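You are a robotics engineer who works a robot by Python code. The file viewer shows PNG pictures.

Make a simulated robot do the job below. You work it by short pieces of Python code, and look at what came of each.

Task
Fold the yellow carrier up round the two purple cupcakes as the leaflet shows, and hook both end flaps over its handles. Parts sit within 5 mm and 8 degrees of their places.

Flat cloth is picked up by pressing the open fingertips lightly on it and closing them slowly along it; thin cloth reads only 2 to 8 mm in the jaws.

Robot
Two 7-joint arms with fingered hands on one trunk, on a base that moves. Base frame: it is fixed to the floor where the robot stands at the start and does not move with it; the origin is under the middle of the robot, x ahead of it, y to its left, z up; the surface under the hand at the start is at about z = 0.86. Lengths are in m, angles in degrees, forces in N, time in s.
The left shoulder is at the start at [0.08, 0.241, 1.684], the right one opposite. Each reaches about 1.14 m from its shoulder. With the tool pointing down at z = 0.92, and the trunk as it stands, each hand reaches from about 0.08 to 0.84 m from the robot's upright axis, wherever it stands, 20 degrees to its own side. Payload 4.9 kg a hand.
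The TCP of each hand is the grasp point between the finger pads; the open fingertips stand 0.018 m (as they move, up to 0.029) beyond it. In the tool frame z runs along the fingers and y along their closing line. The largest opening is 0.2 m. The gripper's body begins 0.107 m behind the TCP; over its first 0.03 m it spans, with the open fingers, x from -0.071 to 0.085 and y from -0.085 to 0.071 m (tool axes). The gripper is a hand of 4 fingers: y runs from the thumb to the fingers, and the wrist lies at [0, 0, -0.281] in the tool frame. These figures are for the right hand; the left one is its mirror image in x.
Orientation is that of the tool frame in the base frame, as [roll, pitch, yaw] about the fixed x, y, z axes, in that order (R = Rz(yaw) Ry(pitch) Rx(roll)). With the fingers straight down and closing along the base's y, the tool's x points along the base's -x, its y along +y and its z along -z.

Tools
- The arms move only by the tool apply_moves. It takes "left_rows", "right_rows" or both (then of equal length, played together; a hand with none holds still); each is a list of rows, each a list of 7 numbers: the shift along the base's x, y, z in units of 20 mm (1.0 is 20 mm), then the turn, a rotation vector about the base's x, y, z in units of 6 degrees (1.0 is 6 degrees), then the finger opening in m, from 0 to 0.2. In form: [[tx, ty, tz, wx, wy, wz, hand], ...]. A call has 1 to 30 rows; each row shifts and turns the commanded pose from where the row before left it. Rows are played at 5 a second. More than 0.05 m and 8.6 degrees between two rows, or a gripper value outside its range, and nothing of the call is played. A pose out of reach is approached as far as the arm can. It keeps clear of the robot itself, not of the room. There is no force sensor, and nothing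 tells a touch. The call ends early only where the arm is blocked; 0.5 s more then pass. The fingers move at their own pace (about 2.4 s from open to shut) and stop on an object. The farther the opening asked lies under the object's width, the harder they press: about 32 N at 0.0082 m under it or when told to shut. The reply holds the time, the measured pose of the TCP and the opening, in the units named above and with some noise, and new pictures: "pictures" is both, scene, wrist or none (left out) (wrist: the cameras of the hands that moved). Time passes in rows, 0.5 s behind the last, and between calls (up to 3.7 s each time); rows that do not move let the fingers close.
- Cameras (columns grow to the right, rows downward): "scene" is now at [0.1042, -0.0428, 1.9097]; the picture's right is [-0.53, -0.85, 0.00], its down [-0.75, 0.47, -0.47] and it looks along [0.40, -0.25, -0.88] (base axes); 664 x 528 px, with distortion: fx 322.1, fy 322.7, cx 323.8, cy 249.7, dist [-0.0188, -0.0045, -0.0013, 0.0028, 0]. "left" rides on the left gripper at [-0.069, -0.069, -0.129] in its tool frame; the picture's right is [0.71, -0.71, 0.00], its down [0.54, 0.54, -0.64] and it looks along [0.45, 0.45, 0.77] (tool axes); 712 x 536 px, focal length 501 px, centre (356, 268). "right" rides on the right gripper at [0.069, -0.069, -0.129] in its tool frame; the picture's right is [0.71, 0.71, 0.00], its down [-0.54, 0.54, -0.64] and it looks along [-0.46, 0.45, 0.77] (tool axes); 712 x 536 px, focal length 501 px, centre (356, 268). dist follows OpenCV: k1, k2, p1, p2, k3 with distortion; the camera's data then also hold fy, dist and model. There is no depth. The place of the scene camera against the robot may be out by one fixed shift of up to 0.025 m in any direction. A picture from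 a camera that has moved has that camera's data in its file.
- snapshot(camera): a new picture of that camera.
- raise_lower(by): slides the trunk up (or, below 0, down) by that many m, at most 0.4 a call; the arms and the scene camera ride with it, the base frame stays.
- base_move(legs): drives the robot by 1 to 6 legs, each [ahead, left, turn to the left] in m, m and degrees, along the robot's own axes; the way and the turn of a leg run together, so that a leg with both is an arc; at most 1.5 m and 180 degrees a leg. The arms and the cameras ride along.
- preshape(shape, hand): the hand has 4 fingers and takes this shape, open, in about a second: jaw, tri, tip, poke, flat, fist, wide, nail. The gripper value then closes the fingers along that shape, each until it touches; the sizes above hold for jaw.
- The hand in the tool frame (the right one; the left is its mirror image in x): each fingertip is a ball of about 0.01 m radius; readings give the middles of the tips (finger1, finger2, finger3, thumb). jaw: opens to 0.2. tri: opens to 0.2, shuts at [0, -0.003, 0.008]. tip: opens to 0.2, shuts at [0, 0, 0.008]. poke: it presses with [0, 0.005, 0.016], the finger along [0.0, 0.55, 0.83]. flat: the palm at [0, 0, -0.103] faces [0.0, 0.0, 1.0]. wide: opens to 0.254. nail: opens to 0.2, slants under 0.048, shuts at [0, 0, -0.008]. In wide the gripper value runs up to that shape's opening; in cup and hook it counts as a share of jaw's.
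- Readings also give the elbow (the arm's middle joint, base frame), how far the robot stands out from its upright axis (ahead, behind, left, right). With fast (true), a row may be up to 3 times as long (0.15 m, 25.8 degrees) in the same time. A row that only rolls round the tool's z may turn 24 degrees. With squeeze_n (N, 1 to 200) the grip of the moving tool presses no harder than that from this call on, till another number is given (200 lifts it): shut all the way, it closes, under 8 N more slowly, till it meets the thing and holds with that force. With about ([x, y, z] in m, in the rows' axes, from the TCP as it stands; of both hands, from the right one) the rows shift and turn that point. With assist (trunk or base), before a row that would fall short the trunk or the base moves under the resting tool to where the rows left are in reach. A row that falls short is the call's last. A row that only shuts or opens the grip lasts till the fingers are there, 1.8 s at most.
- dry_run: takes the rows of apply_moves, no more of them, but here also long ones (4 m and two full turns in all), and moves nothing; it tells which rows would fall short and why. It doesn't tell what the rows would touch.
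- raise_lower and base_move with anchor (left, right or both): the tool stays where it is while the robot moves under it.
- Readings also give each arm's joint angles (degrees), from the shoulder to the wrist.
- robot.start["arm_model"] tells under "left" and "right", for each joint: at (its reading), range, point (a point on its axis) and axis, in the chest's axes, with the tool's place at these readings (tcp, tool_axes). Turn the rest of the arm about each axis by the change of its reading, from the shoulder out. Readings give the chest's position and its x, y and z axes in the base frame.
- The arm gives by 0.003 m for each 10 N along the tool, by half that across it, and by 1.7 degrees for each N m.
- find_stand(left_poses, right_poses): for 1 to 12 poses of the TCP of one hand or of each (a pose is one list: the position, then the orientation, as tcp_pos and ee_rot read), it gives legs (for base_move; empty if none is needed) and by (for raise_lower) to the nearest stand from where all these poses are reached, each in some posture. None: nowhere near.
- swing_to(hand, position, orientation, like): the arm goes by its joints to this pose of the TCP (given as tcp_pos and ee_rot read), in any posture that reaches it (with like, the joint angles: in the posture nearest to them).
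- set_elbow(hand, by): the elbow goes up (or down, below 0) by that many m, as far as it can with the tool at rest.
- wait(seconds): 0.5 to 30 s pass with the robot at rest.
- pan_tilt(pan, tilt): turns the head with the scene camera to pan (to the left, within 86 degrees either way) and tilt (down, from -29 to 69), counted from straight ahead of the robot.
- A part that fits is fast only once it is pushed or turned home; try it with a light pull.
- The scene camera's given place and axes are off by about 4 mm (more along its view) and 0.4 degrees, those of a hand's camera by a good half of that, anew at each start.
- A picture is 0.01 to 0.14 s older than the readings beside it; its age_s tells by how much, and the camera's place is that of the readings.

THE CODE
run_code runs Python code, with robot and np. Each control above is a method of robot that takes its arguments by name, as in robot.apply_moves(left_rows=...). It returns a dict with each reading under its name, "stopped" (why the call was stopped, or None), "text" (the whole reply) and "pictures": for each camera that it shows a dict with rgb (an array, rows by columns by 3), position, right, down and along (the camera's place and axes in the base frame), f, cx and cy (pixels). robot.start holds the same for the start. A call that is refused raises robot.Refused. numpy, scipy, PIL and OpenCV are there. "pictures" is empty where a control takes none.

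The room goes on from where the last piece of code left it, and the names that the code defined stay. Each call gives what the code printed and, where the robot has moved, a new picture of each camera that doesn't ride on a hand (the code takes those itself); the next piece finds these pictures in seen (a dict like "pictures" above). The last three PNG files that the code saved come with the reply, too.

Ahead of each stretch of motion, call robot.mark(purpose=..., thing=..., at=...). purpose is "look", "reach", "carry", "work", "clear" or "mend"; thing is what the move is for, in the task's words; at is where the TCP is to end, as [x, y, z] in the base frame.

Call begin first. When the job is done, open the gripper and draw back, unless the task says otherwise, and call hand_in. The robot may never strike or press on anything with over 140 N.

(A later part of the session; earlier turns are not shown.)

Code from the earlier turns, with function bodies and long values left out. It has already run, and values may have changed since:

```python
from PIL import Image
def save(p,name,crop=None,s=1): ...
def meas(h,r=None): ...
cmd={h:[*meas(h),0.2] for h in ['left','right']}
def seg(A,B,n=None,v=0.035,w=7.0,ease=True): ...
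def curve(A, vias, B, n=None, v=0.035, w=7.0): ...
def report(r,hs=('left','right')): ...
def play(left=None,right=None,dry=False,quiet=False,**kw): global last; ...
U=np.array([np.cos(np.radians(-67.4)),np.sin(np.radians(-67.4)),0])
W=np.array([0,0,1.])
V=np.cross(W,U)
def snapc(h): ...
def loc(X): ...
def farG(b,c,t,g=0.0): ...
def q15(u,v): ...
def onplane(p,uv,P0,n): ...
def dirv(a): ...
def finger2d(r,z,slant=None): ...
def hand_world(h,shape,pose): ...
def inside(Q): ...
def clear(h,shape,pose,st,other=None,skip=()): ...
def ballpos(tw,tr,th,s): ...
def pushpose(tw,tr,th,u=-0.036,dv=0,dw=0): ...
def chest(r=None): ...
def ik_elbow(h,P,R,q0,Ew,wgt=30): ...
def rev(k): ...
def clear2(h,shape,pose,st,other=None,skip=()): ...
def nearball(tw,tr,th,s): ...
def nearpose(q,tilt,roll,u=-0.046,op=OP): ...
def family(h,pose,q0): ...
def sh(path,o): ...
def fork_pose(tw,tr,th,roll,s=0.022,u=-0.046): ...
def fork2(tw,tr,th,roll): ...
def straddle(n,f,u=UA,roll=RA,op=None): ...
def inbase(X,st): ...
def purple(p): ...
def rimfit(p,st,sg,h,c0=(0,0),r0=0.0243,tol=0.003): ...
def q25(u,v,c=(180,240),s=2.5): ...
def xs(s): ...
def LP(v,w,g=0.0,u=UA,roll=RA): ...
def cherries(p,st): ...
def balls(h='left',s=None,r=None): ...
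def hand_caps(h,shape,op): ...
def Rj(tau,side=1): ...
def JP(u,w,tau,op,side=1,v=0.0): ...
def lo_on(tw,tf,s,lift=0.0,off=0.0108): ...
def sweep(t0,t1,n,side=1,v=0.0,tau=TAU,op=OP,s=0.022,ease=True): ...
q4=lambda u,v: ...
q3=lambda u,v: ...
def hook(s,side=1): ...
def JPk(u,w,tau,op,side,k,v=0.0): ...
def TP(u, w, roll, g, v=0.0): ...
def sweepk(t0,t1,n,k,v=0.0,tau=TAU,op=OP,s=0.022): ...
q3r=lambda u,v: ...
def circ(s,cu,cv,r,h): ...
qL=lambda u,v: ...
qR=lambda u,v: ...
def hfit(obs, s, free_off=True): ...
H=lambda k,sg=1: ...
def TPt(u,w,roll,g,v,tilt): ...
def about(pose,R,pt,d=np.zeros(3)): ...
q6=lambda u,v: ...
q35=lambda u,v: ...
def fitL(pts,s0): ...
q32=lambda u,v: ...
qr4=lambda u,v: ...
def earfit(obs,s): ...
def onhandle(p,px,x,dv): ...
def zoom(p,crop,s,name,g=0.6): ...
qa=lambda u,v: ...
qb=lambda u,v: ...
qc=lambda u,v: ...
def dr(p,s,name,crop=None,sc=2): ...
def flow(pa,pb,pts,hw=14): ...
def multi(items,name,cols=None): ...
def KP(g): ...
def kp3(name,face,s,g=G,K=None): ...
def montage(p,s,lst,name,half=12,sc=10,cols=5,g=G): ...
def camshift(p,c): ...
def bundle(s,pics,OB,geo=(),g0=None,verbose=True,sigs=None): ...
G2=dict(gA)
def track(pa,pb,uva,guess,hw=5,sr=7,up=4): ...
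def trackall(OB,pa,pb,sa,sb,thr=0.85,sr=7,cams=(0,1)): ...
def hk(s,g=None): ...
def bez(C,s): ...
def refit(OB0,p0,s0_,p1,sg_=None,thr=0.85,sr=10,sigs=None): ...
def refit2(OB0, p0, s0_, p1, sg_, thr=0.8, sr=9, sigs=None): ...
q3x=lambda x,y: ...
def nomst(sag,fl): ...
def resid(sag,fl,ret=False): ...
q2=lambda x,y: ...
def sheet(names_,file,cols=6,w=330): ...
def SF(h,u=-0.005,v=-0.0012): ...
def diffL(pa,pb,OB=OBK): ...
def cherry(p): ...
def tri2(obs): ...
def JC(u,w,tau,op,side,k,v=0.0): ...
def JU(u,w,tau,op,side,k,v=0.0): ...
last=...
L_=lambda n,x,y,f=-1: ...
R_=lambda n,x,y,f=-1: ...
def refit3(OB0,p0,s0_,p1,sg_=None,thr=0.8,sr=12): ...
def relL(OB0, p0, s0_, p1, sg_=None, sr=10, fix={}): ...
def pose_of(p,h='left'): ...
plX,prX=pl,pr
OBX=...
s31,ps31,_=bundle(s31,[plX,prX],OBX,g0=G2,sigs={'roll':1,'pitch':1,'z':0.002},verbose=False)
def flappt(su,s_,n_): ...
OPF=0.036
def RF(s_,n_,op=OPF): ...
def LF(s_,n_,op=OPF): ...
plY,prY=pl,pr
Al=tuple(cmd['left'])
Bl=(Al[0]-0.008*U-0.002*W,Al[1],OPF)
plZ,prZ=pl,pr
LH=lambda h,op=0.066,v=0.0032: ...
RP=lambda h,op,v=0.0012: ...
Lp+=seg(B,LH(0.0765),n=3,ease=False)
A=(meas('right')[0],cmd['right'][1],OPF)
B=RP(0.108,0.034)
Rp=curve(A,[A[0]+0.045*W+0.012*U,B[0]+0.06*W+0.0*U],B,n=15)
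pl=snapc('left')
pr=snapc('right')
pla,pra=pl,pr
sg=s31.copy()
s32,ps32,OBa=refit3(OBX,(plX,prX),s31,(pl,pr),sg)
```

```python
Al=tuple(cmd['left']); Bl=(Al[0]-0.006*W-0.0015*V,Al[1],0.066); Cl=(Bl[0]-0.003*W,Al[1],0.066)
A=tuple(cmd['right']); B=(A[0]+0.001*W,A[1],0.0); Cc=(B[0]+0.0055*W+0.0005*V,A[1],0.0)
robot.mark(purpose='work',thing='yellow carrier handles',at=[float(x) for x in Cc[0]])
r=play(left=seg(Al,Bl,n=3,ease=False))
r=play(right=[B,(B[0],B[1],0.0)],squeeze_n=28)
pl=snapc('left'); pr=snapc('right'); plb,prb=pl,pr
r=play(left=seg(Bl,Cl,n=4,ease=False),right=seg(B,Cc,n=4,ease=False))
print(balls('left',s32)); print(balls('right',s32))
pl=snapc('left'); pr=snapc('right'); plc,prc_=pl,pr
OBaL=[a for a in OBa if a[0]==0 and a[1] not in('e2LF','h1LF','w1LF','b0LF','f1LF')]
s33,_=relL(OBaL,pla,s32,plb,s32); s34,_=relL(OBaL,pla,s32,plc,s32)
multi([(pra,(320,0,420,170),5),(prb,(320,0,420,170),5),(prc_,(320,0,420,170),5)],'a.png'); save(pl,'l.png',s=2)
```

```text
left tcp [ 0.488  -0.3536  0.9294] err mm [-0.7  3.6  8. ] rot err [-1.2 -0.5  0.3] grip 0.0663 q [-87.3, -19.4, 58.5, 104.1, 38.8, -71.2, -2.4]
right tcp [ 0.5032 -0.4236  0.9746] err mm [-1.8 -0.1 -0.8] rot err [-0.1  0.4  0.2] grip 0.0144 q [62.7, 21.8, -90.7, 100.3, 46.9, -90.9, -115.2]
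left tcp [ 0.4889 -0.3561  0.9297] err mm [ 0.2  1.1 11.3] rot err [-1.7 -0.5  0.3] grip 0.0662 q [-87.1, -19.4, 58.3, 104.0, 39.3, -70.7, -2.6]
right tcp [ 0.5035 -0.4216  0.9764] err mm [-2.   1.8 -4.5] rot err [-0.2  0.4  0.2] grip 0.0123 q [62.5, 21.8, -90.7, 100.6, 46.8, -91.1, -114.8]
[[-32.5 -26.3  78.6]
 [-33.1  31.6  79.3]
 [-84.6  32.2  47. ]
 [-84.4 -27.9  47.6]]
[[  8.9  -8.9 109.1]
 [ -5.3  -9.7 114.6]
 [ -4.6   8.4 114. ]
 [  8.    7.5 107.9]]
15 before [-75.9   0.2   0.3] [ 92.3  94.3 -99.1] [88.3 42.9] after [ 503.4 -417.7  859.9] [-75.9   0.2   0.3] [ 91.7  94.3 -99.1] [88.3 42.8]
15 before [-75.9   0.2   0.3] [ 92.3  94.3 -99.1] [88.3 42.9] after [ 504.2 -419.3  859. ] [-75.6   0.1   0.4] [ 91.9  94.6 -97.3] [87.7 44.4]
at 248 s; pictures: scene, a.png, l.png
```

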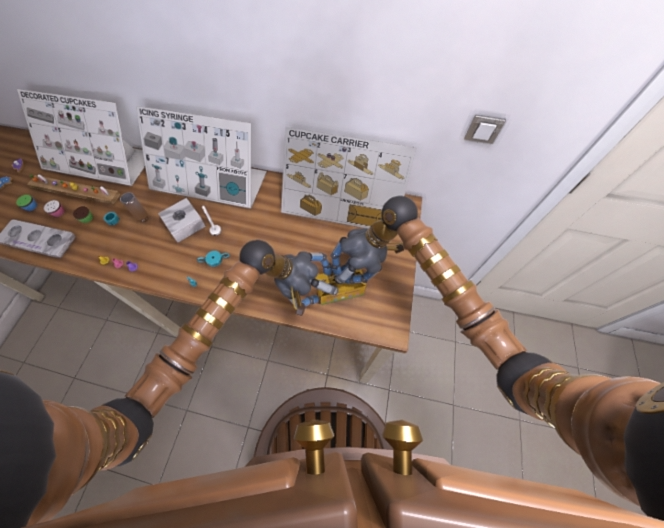

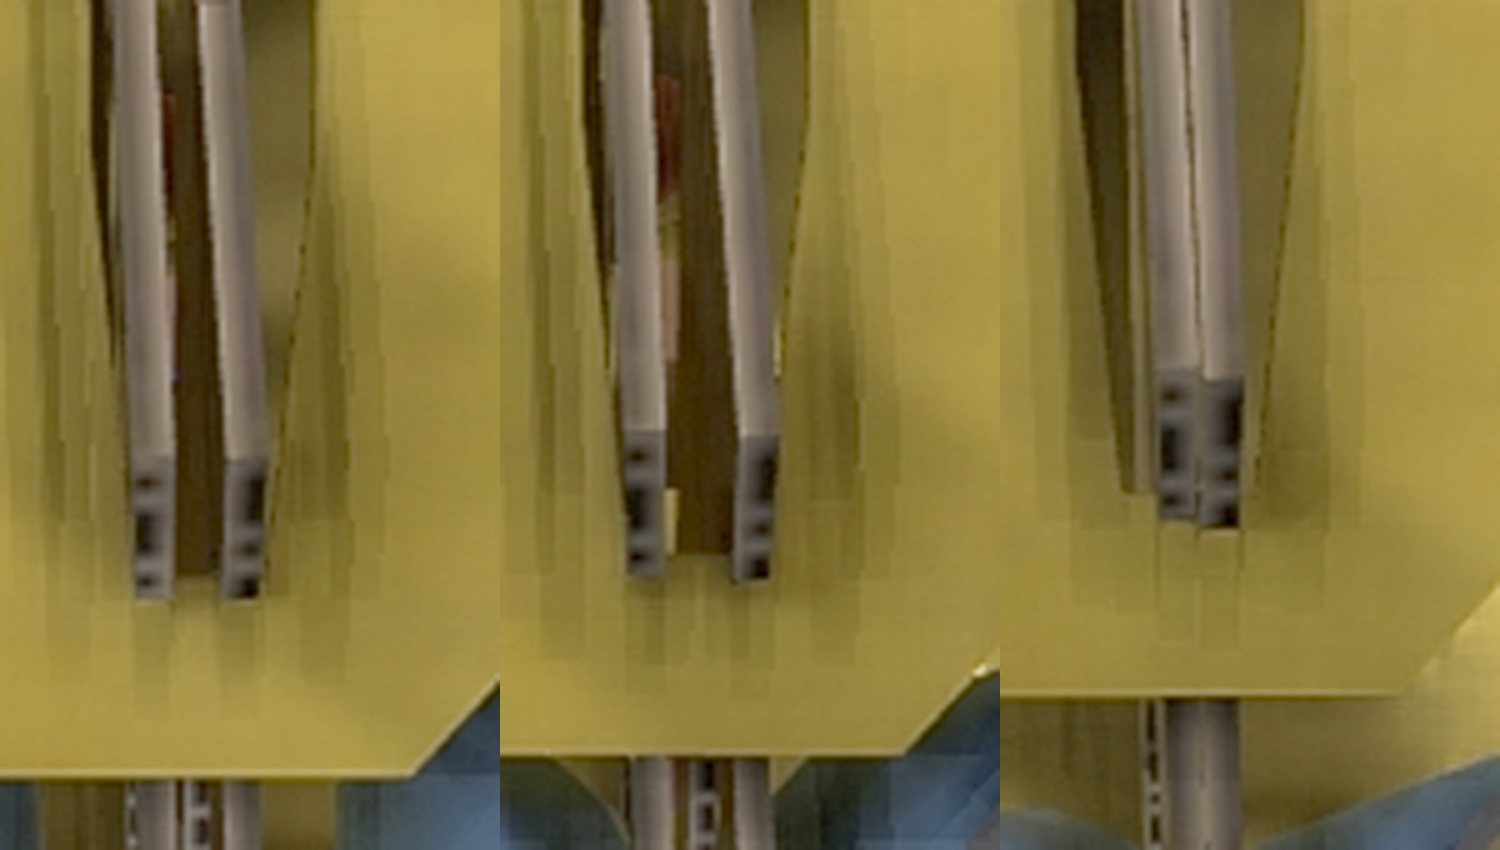

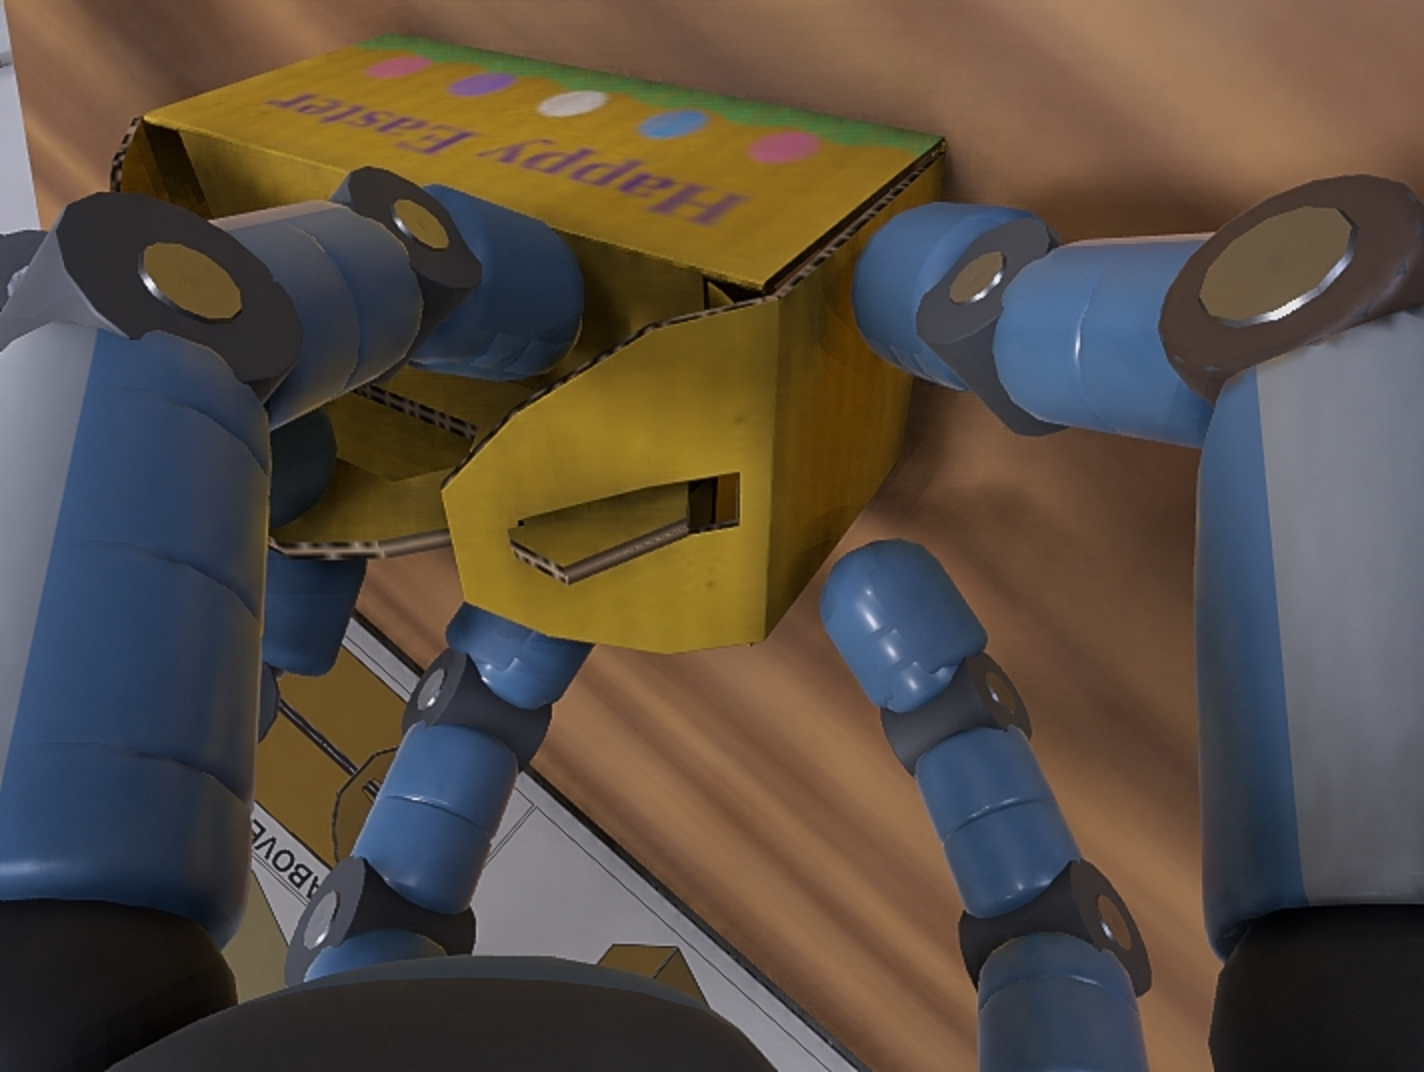

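```python
A=tuple(cmd['right']); B=(A[0]+0.0035*W,A[1],0.0)
r=play(right=seg(A,B,n=3,ease=False)+[B]*7,squeeze_n=32)
report(last); print(balls('left',s32)); print(balls('right',s32))
pl=snapc('left'); pr=snapc('right'); pld,prd=pl,pr
s35,_=relL(OBaL,pla,s32,pld,s34)
multi([(pra,(320,0,420,170),5),(prc_,(320,0,420,170),5),(prd,(320,0,420,170),5)],'a.png'); save(pl,'l.png',s=2)
```

```text
right tcp [ 0.5056 -0.422   0.9792] err mm [ 0.1  1.4 -5.2] rot err [-0.2  0.3  0.2] grip 0.0123 q [62.2, 22.0, -90.4, 101.0, 46.8, -91.4, -114.4]
left tcp [ 0.489  -0.3568  0.9321] err mm [ 0.3  0.4 13.7] rot err [-2.  -0.5  0.2] grip 0.0663 q [-87.0, -19.4, 58.3, 104.0, 39.6, -70.7, -2.8]
right tcp [ 0.5056 -0.422   0.9792] err mm [ 0.1  1.4 -5.2] rot err [-0.2  0.3  0.2] grip 0.0123 q [62.2, 22.0, -90.4, 101.0, 46.8, -91.4, -114.4]
[[-31.6 -28.9  82.5]
 [-31.9  32.   81.8]
 [-83.7  32.1  49.3]
 [-83.6 -27.9  49.9]]
[[  9.8  -7.  111.9]
 [ -3.6  -6.4 118. ]
 [ -1.8  10.5 116.1]
 [  8.9   9.5 110.8]]
15 before [-75.9   0.2   0.3] [ 92.3  94.3 -99.1] [88.3 42.9] after [ 505.6 -421.3  860.4] [-75.1  -0.1  -0.9] [ 91.7  91.9 -94.2] [87.8 43.5]
at 251 s; pictures: scene, a.png, l.png
```

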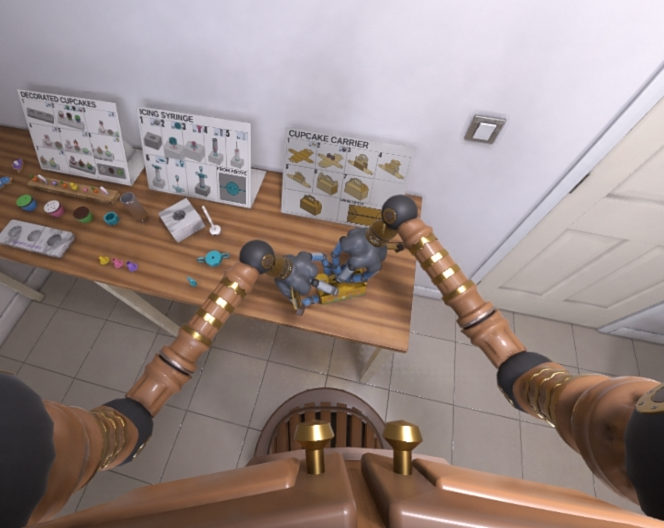

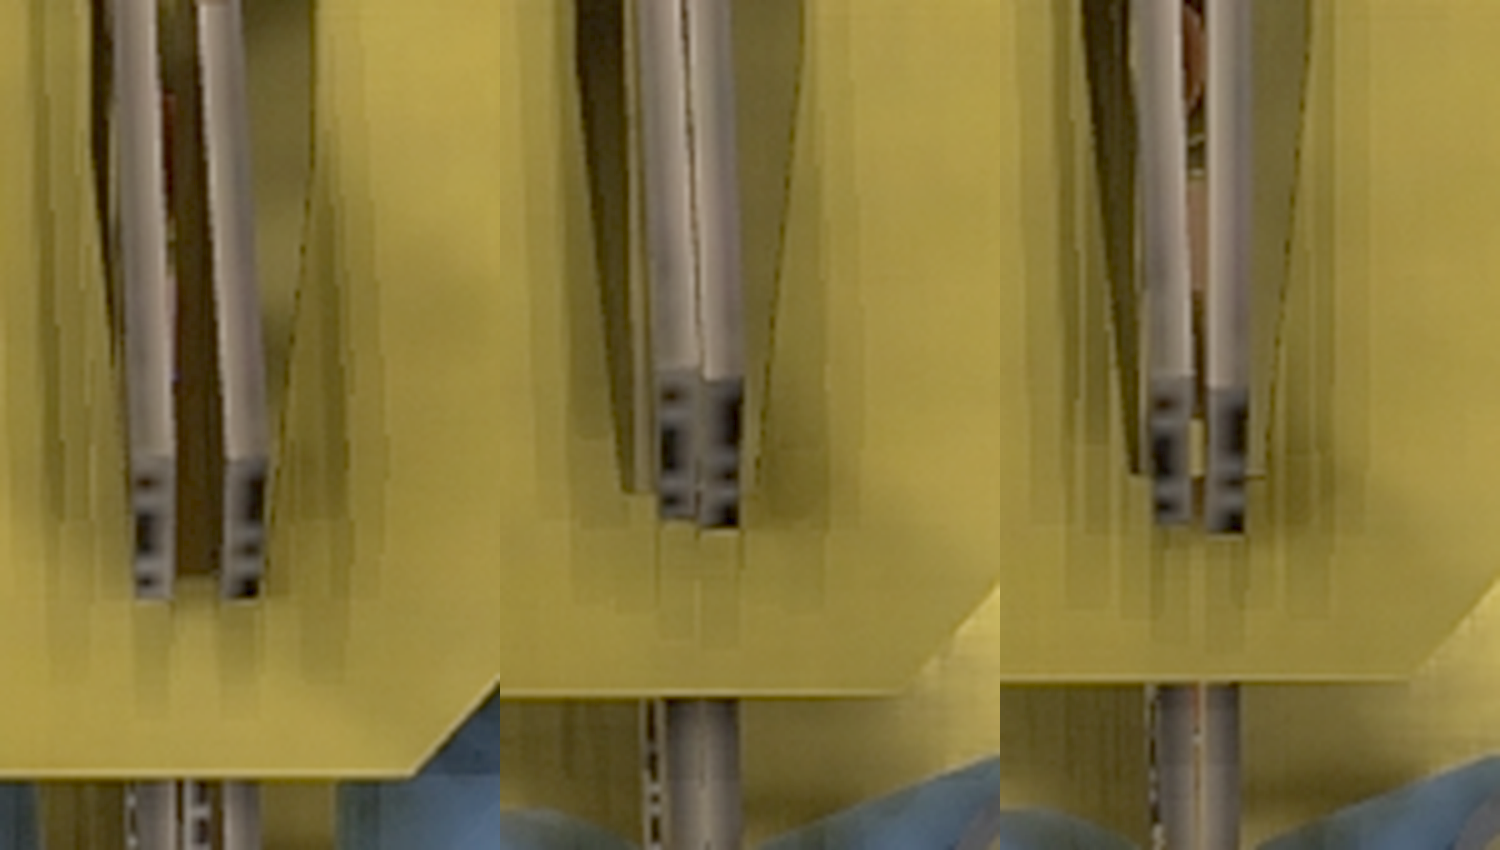

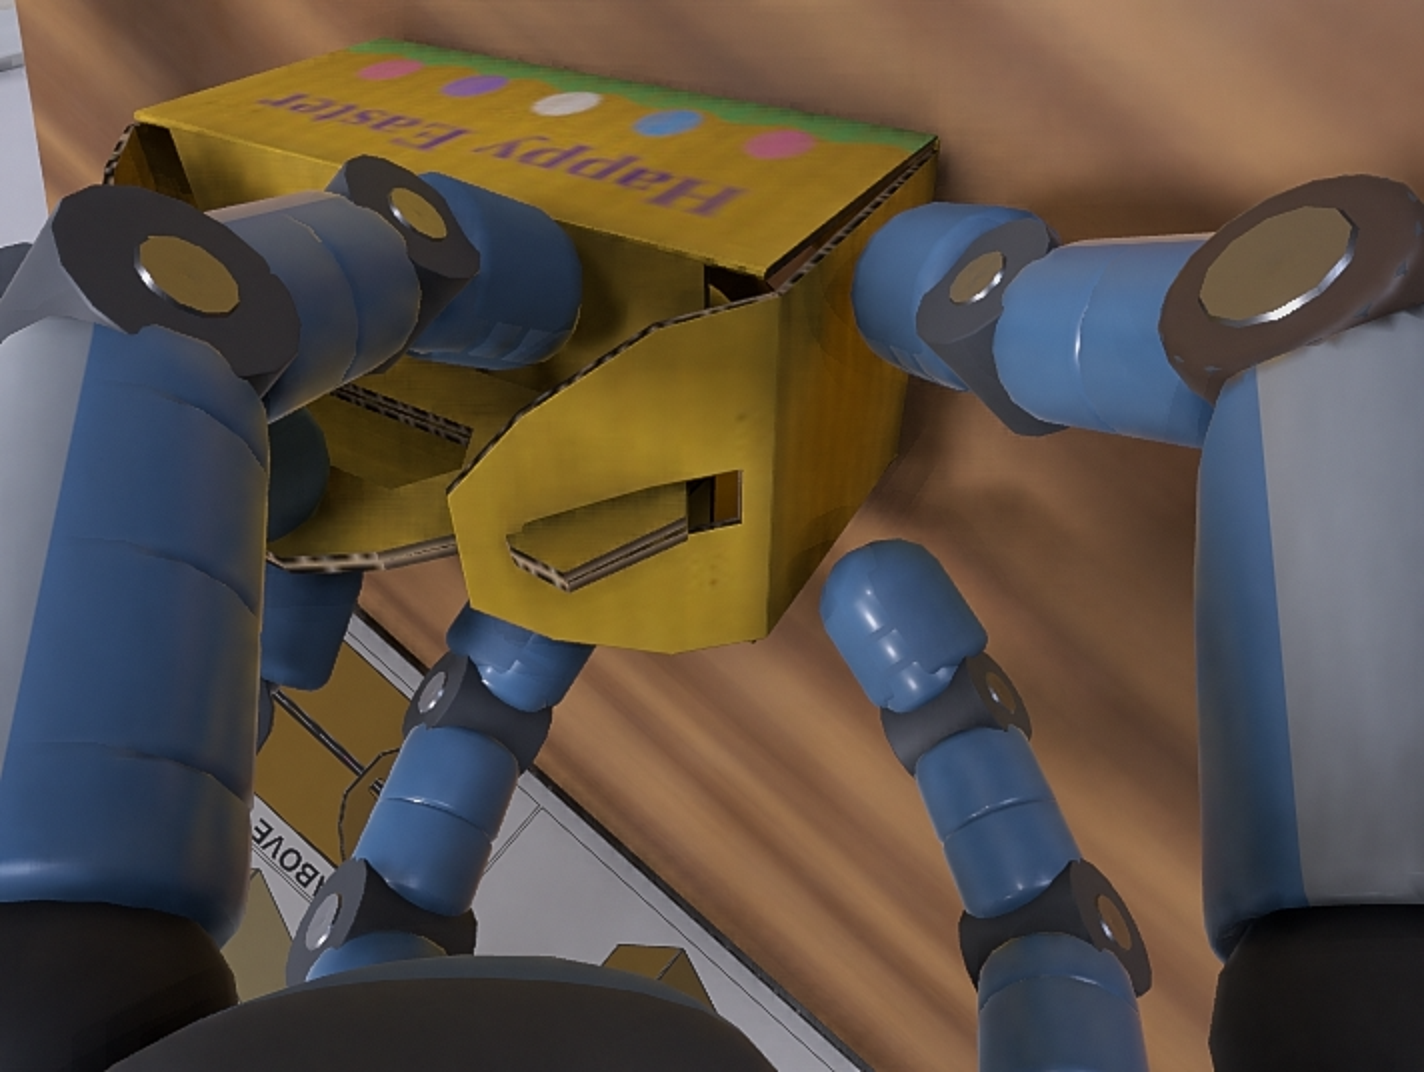

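```python
sg=s35.copy(); sg[6:9]=[88.5,95,-91]; sg[9:12]=[90.3,93,-93]; sg[12:16]=[88,43,87.8,43.5]
o=[(0,'w0LN',-1,np.array([937,135])/2-0.25),(0,'w1LN',-1,np.array([765,270])/2-0.25),(0,'w1RN',-1,np.array([136,112])/2-0.25),(0,'f3LN',-1,np.array([449,492])/2-0.25),(0,'f3LF',-1,np.array([471,607])/2-0.25),(0,'s1LN',-1,np.array([743,471])/2-0.25),(0,'s1LF',-1,np.array([741,521])/2-0.25),(0,'e2LN',-1,np.array([567,572])/2-0.25),(0,'b1LF',-1,np.array([768,637])/2-0.25),
   (1,'s3RF',-1,np.array([320+130/5,475/5])-0.4),(1,'e3RF',-1,np.array([320+155/5,522/5])-0.4),(1,'e3RN',-1,np.array([320+245/5,533/5])-0.4)]
s35,ps35,_=bundle(sg,[pld,prd],o,g0=G2,sigs={'roll':1,'pitch':1,'z':0.002,'Fw':1,'Fr':2,'Fh':2,'Rw':1,'Rf':1})
lstL=[('w0LN',-1),('w1LN',-1),('w1RN',-1),('r0RN',-1),('r0LN',-1),('f1LN',-1),('f2LN',-1),('f3LN',-1),('f3LF',-1),('f1LF',-1),('b1LF',-1),('b1LN',-1),('s1LN',-1),('s1LF',-1),('e1LN',-1),('e2LN',-1),('e3LN',-1),('e1LF',1),('e2LF',1),('h1LN',-1),('b1RN',1),('w0RN',-1),('w1LF',-1),('b0LF',-1)]
lstR=[('f3RF',-1),('f3RN',-1),('f2RF',-1),('f2RN',-1),('f1RF',-1),('f1RN',-1),('s3RF',-1),('s3RN',-1),('e2RF',-1),('e2RN',-1),('e3RF',-1),('e3RN',-1),('h2LF',-1),('h2LN',-1),('h1RF',-1),('h1RN',-1)]
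pxL=montage(ps35[0],s35,lstL,'a.png',g=G2,cols=6); pxR=montage(ps35[1],s35,lstR,'b.png',g=G2,cols=6); save(prd,'r.png',s=2)
```

```text
{'x': (0.5037, 0.0015), 'y': (-0.4221, 0.0017), 'z': (0.861, 0.0012), 'yaw': (-75.5, 0.3), 'roll': (-0.3, 0.4), 'pitch': (-1.3, 0.3), 'Fw': (88.6, 0.7), 'Fr': (96.4, 1.0), 'Fh': (-91.5, 1.4), 'Nw': (89.5, 0.3), 'Nr': (94.5, 0.6), 'Nh': (-92.3, 0.6), 'Rw': (88.7, 0.4), 'Rf': (43.0, 1.0), 'Lw': (88.0, 0.2), 'Lf': (44.1, 0.6)}
cams [array([-1.3, -0.3, -0.1]), array([ 1.3,  0.3, -0.3])] {}
[('f3LF', [1.0, -1.0]), ('b1LF', [-1.0, 0.1])] rms 0.5014792519484329
crease F,N [ 3.7 63. ] [-2.6 63.6] bar F,N [  0.9 108.9] [ -1.2 109.6] roof sag F,N 5.0 4.0
at 251 s; pictures: a.png, b.png, r.png
```

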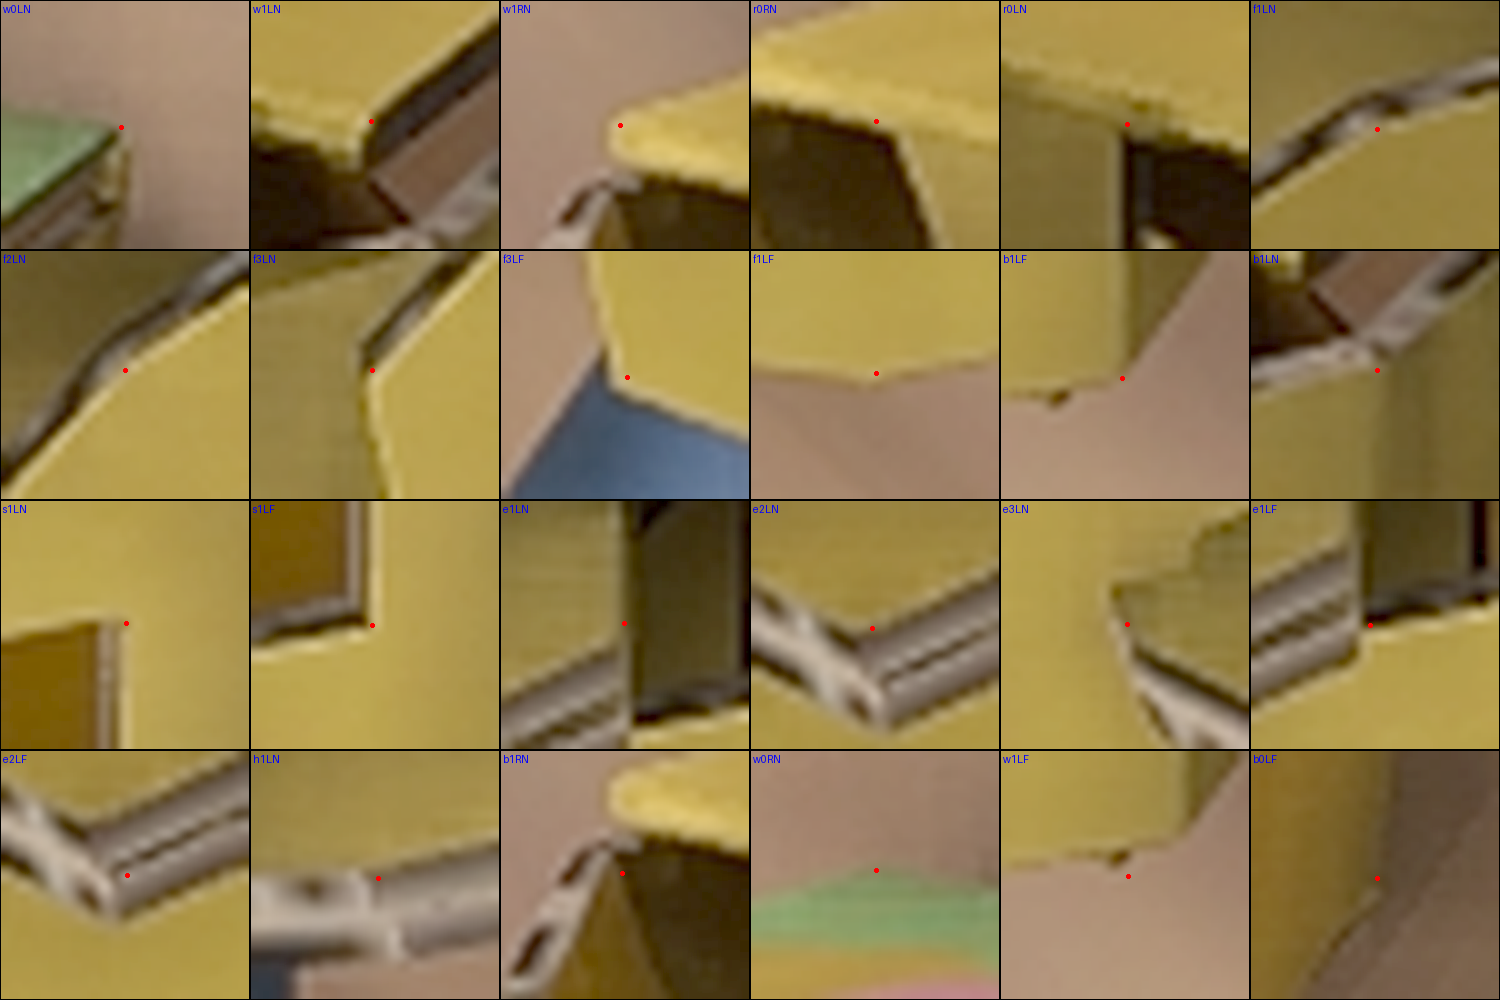

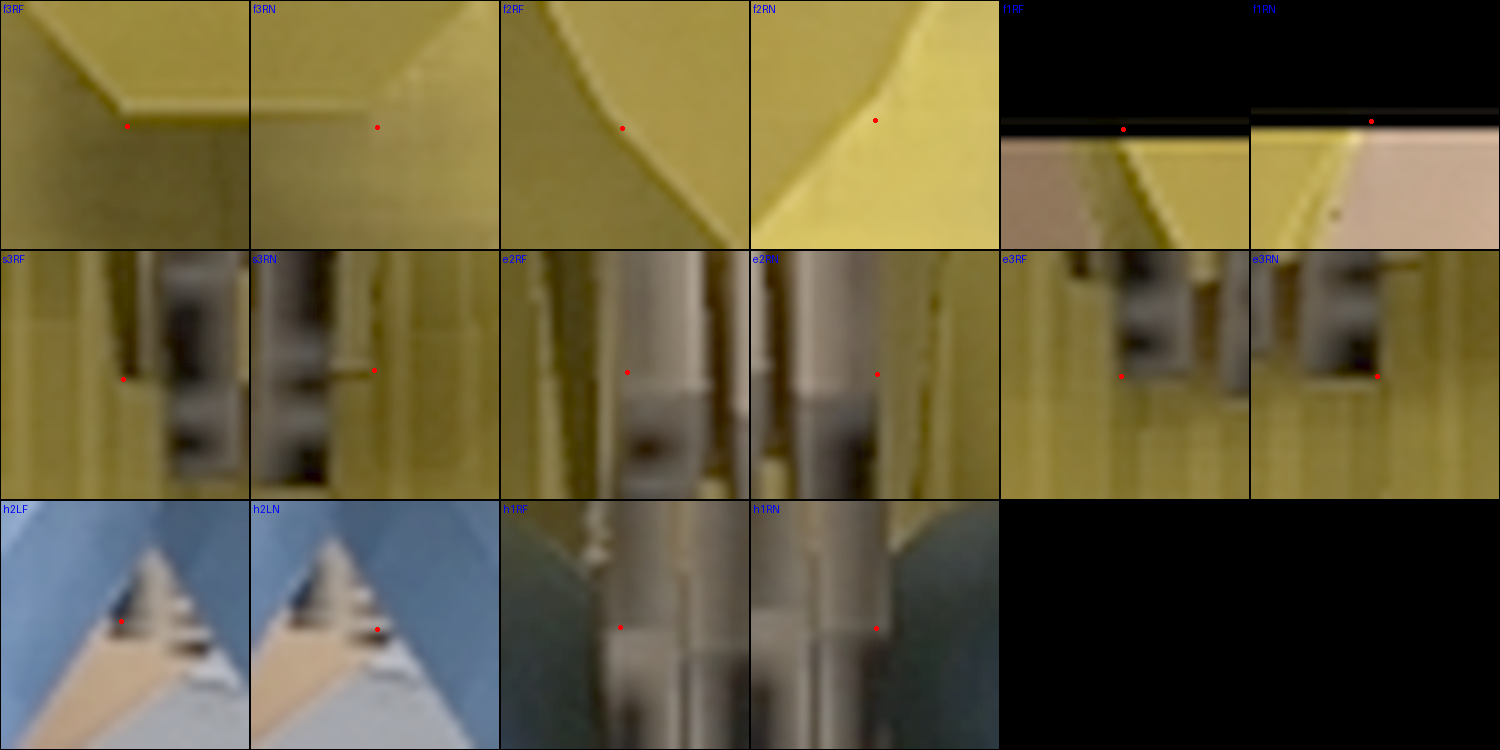

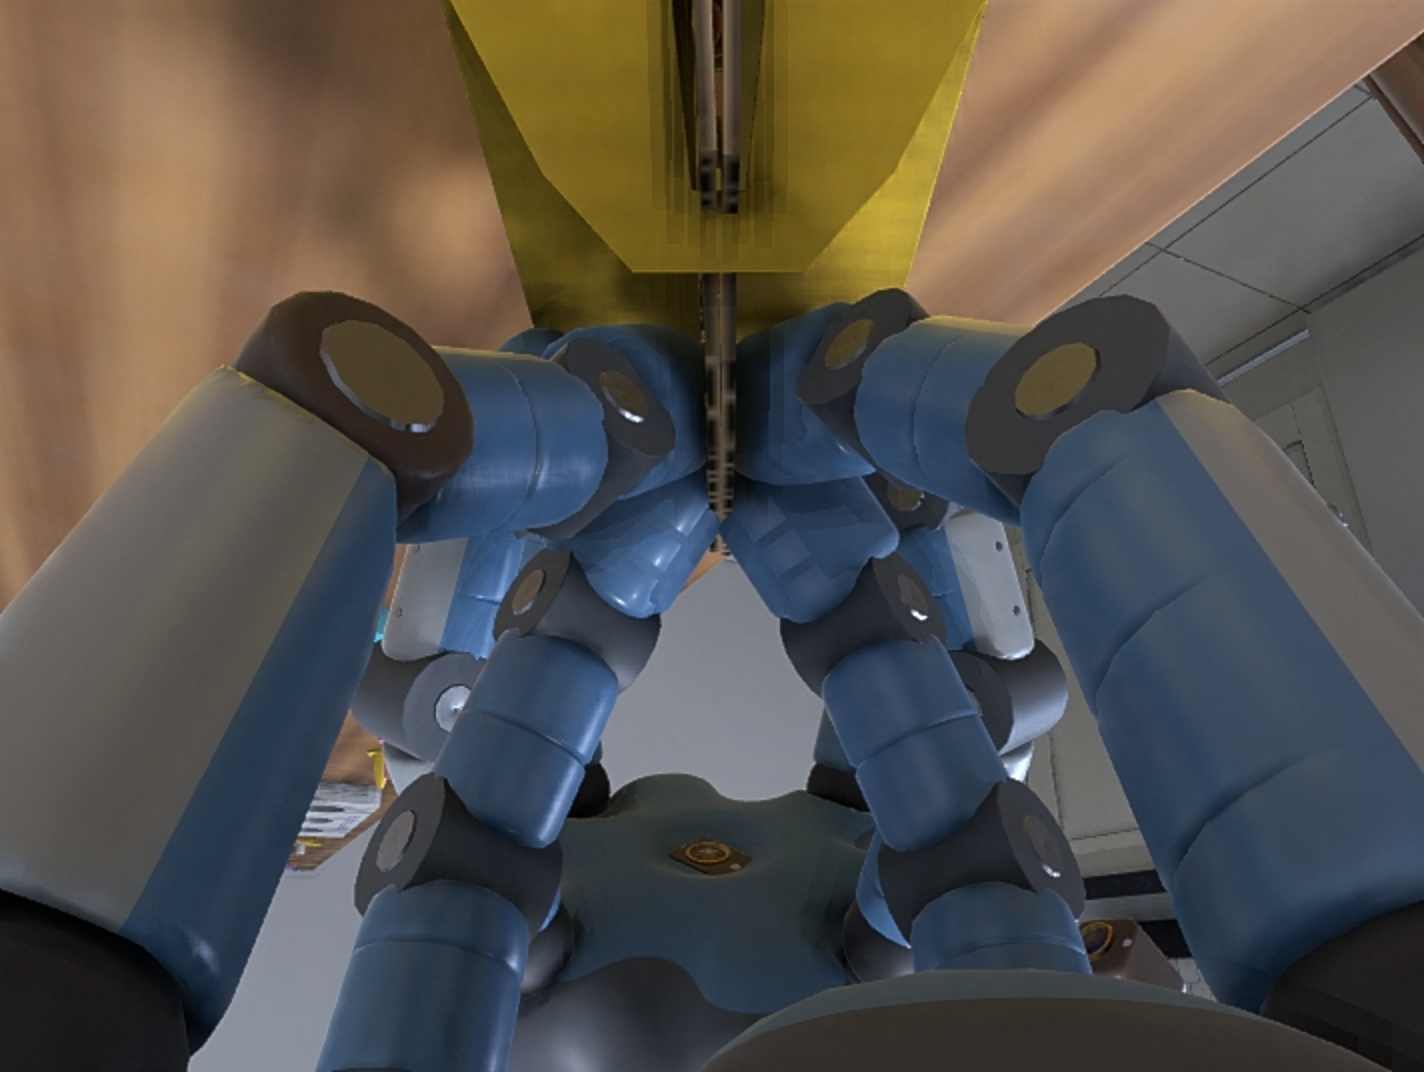

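```python
import inspect
report(last)
print(cmd)
print(s35)
```

```text
left tcp [ 0.489  -0.3568  0.9321] err mm [ 0.3  0.4 13.7] rot err [-2.  -0.5  0.2] grip 0.0663 q [-87.0, -19.4, 58.3, 104.0, 39.6, -70.7, -2.8]
right tcp [ 0.5056 -0.422   0.9792] err mm [ 0.1  1.4 -5.2] rot err [-0.2  0.3  0.2] grip 0.0123 q [62.2, 22.0, -90.4, 101.0, 46.8, -91.4, -114.4]
{'left': [array([ 0.4887, -0.3572,  0.9184]), array([[ 0.5353,  0.8357,  0.1227],
       [ 0.7671, -0.4202, -0.4847],
       [-0.3536,  0.3536, -0.866 ]]), 0.066], 'right': [array([ 0.5055, -0.4234,  0.9844]), array([[-0.5296, -0.8414, -0.1075],
       [-0.7896,  0.4427,  0.425 ],
       [-0.31  ,  0.31  , -0.8988]]), 0.0]}
[  0.5037  -0.4221   0.861  -75.5328  -0.3292  -1.2906  88.5607  96.401  -91.4786  89.4877  94.4718 -92.2644  88.6996  42.9878  88.0356  44.1089]
at 251 s; pictures: none, as the robot has not moved
```

```python
robot.mark(purpose="work",thing="yellow carrier: hold the handle up so the roof creases set",at=[0.5056,-0.422,0.980])
last=robot.wait(seconds=3.0); report(last)
ple=snapc('left'); pre=snapc('right')
s36,o36=relL(OBaL,pla,s32,ple,s35)
hk(s36)
print(balls('right',s36)); print(balls('left',s36))
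Image.fromarray(ple['rgb']).save('l.png'); Image.fromarray(pre['rgb']).save('r.png')
Image.fromarray(pre['rgb']).crop((320,0,420,170)).resize((500,850),Image.LANCZOS).save('rz.png')
```

```text
left tcp [ 0.4895 -0.356   0.9294] err mm [ 0.8  1.2 11. ] rot err [-2.3  1.1  1.1] grip 0.0663 q [-87.4, -18.5, 59.9, 103.1, 40.2, -72.2, -2.8]
right tcp [ 0.5021 -0.4213  0.9824] err mm [-3.4  2.1 -2. ] rot err [-0.1  0.4  0.5] grip 0.0122 q [62.5, 21.9, -90.7, 101.3, 47.1, -91.7, -114.6]
6 before [-76.1   0.1   0.1] [ 92.5  95.  -99.4] [88.2 43.3] after [ 511.6 -414.3  861.5] [-67.2   4.4   0.8] [ 89.7  93.1 -91.3] [88.8 36.5]
R hinge [71.7 66.9] [('e3F', np.float64(41.5), np.float64(3.2)), ('h1F', np.float64(60.3), np.float64(-0.8)), ('e3N', np.float64(42.5), np.float64(4.1)), ('h1N', np.float64(61.3), np.float64(0.1))]
L hinge [-71.5  66.9] [('e3F', np.float64(41.5), np.float64(-1.3)), ('h1F', np.float64(59.8), np.float64(-7.3)), ('e3N', np.float64(42.6), np.float64(-0.5)), ('h1N', np.float64(60.9), np.float64(-6.5))]
[[  4.5 -12.5 114.7]
 [ -7.8 -11.8 118.9]
 [ -6.1   4.6 118.8]
 [  6.2   3.4 112.2]]
[[-35.8 -30.1  80.2]
 [-28.6  38.9  72. ]
 [-80.2  37.4  40.3]
 [-88.4 -21.7  47. ]]
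at 254 s; pictures: scene, l.png, r.png, rz.png
```

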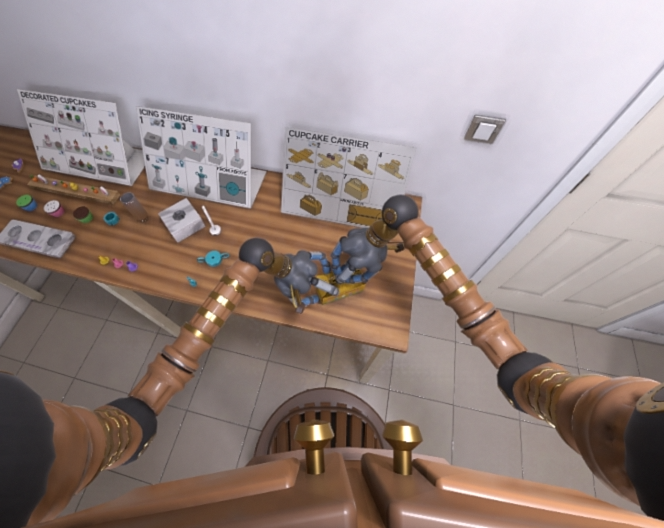

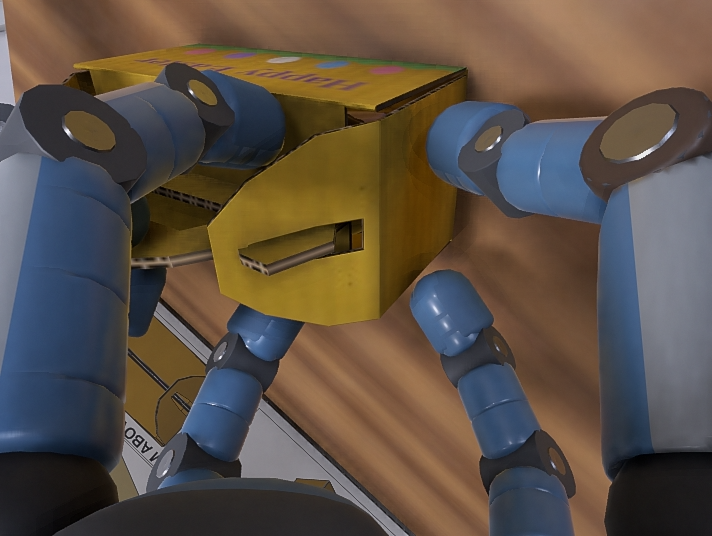

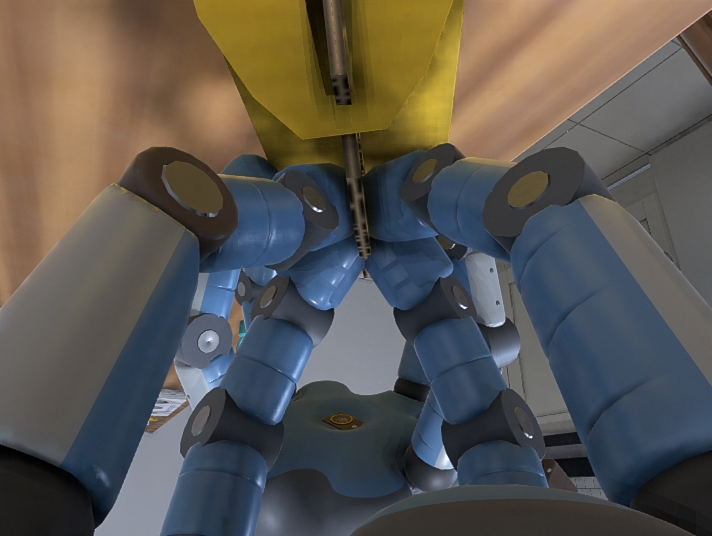

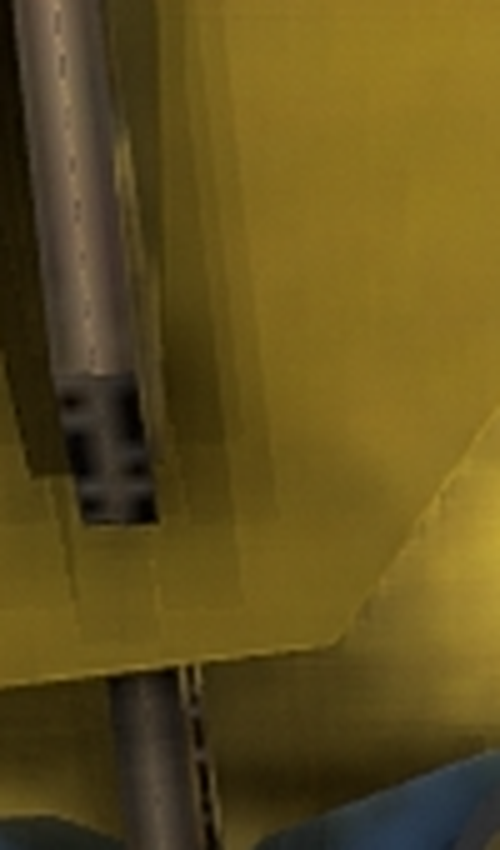

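```python
a=np.hstack([pld['rgb'],ple['rgb']]); Image.fromarray(a).save('l.png')
a=np.hstack([prd['rgb'],pre['rgb']]); Image.fromarray(a).save('r.png')
print(OBaL)
```

```text
[(0, 'w0LN', -1, array([467.6128,  63.3804])), (0, 'w1LN', -1, array([381.987 , 137.4368])), (0, 'r0RN', -1, array([83.0296, 65.1373])), (0, 'r0LN', -1, array([350.8176, 134.0816])), (0, 'f1LN', -1, array([326.2079, 157.8779])), (0, 'f2LN', -1, array([256.8478, 202.6935])), (0, 'f3LN', -1, array([219.1801, 242.5148])), (0, 'f3LF', -1, array([231.3817, 298.4604])), (0, 'b1LN', -1, array([386.823 , 142.3719])), (0, 's1LN', -1, array([368.5135, 230.0944])), (0, 's1LF', -1, array([368.2716, 257.0314])), (0, 'e1LN', -1, array([342.998 , 253.8091])), (0, 'e2LN', -1, array([283.464 , 276.8117])), (0, 'e3LN', -1, array([255.7049, 264.4322])), (0, 'h1LN', -1, array([188.9711, 265.0527])), (0, 'w0RN', -1, array([189.3104,  14.6331]))]
at 254 s; pictures: l.png, r.png
```

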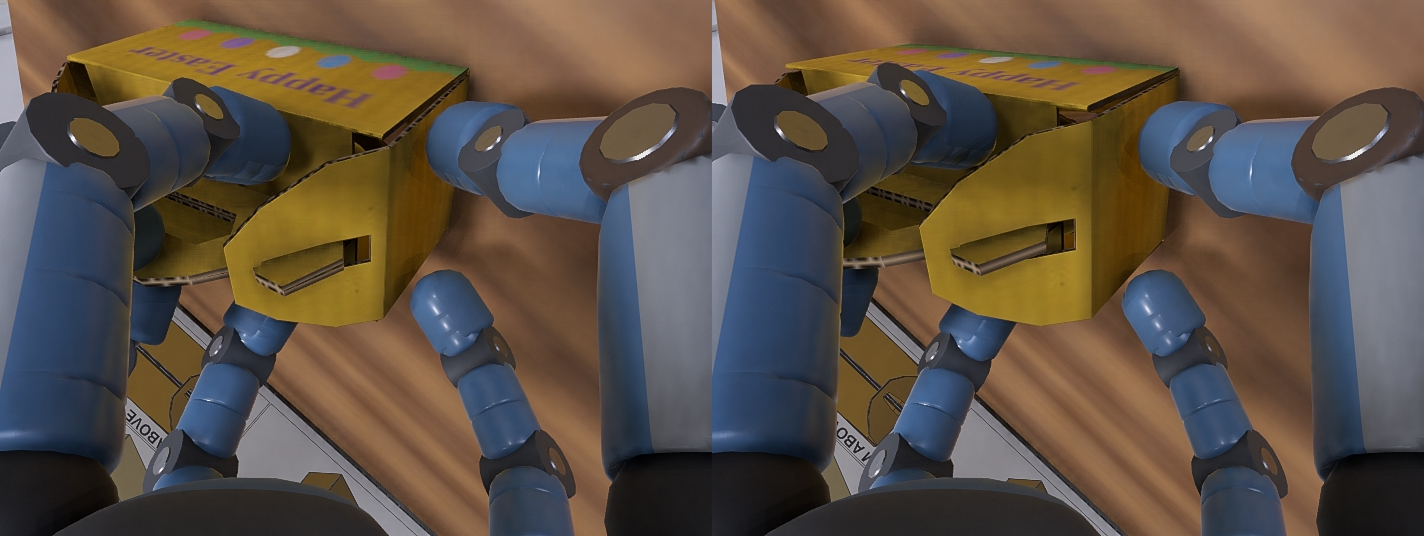

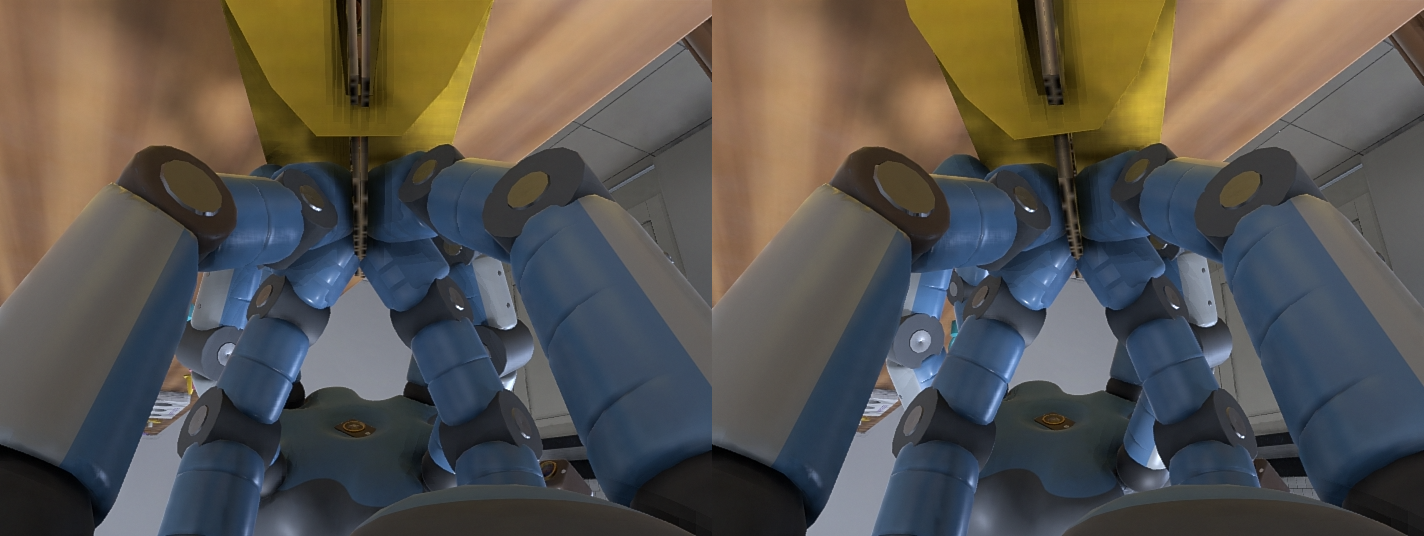

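```python
def zc(p,box,sc,name,gam=0.7):
    im=Image.fromarray(p['rgb']).crop(box); im=im.resize((im.width*sc,im.height*sc),Image.LANCZOS)
    Image.fromarray((255*(np.array(im)/255.)**gam).astype(np.uint8)).save(name)
zc(ple,(190,30,490,350),4,'a.png')
zc(ple,(40,20,260,300),4,'b.png')
zc(pre,(180,0,480,200),4,'c.png')
```

```text
at 254 s; pictures: a.png, b.png, c.png
```

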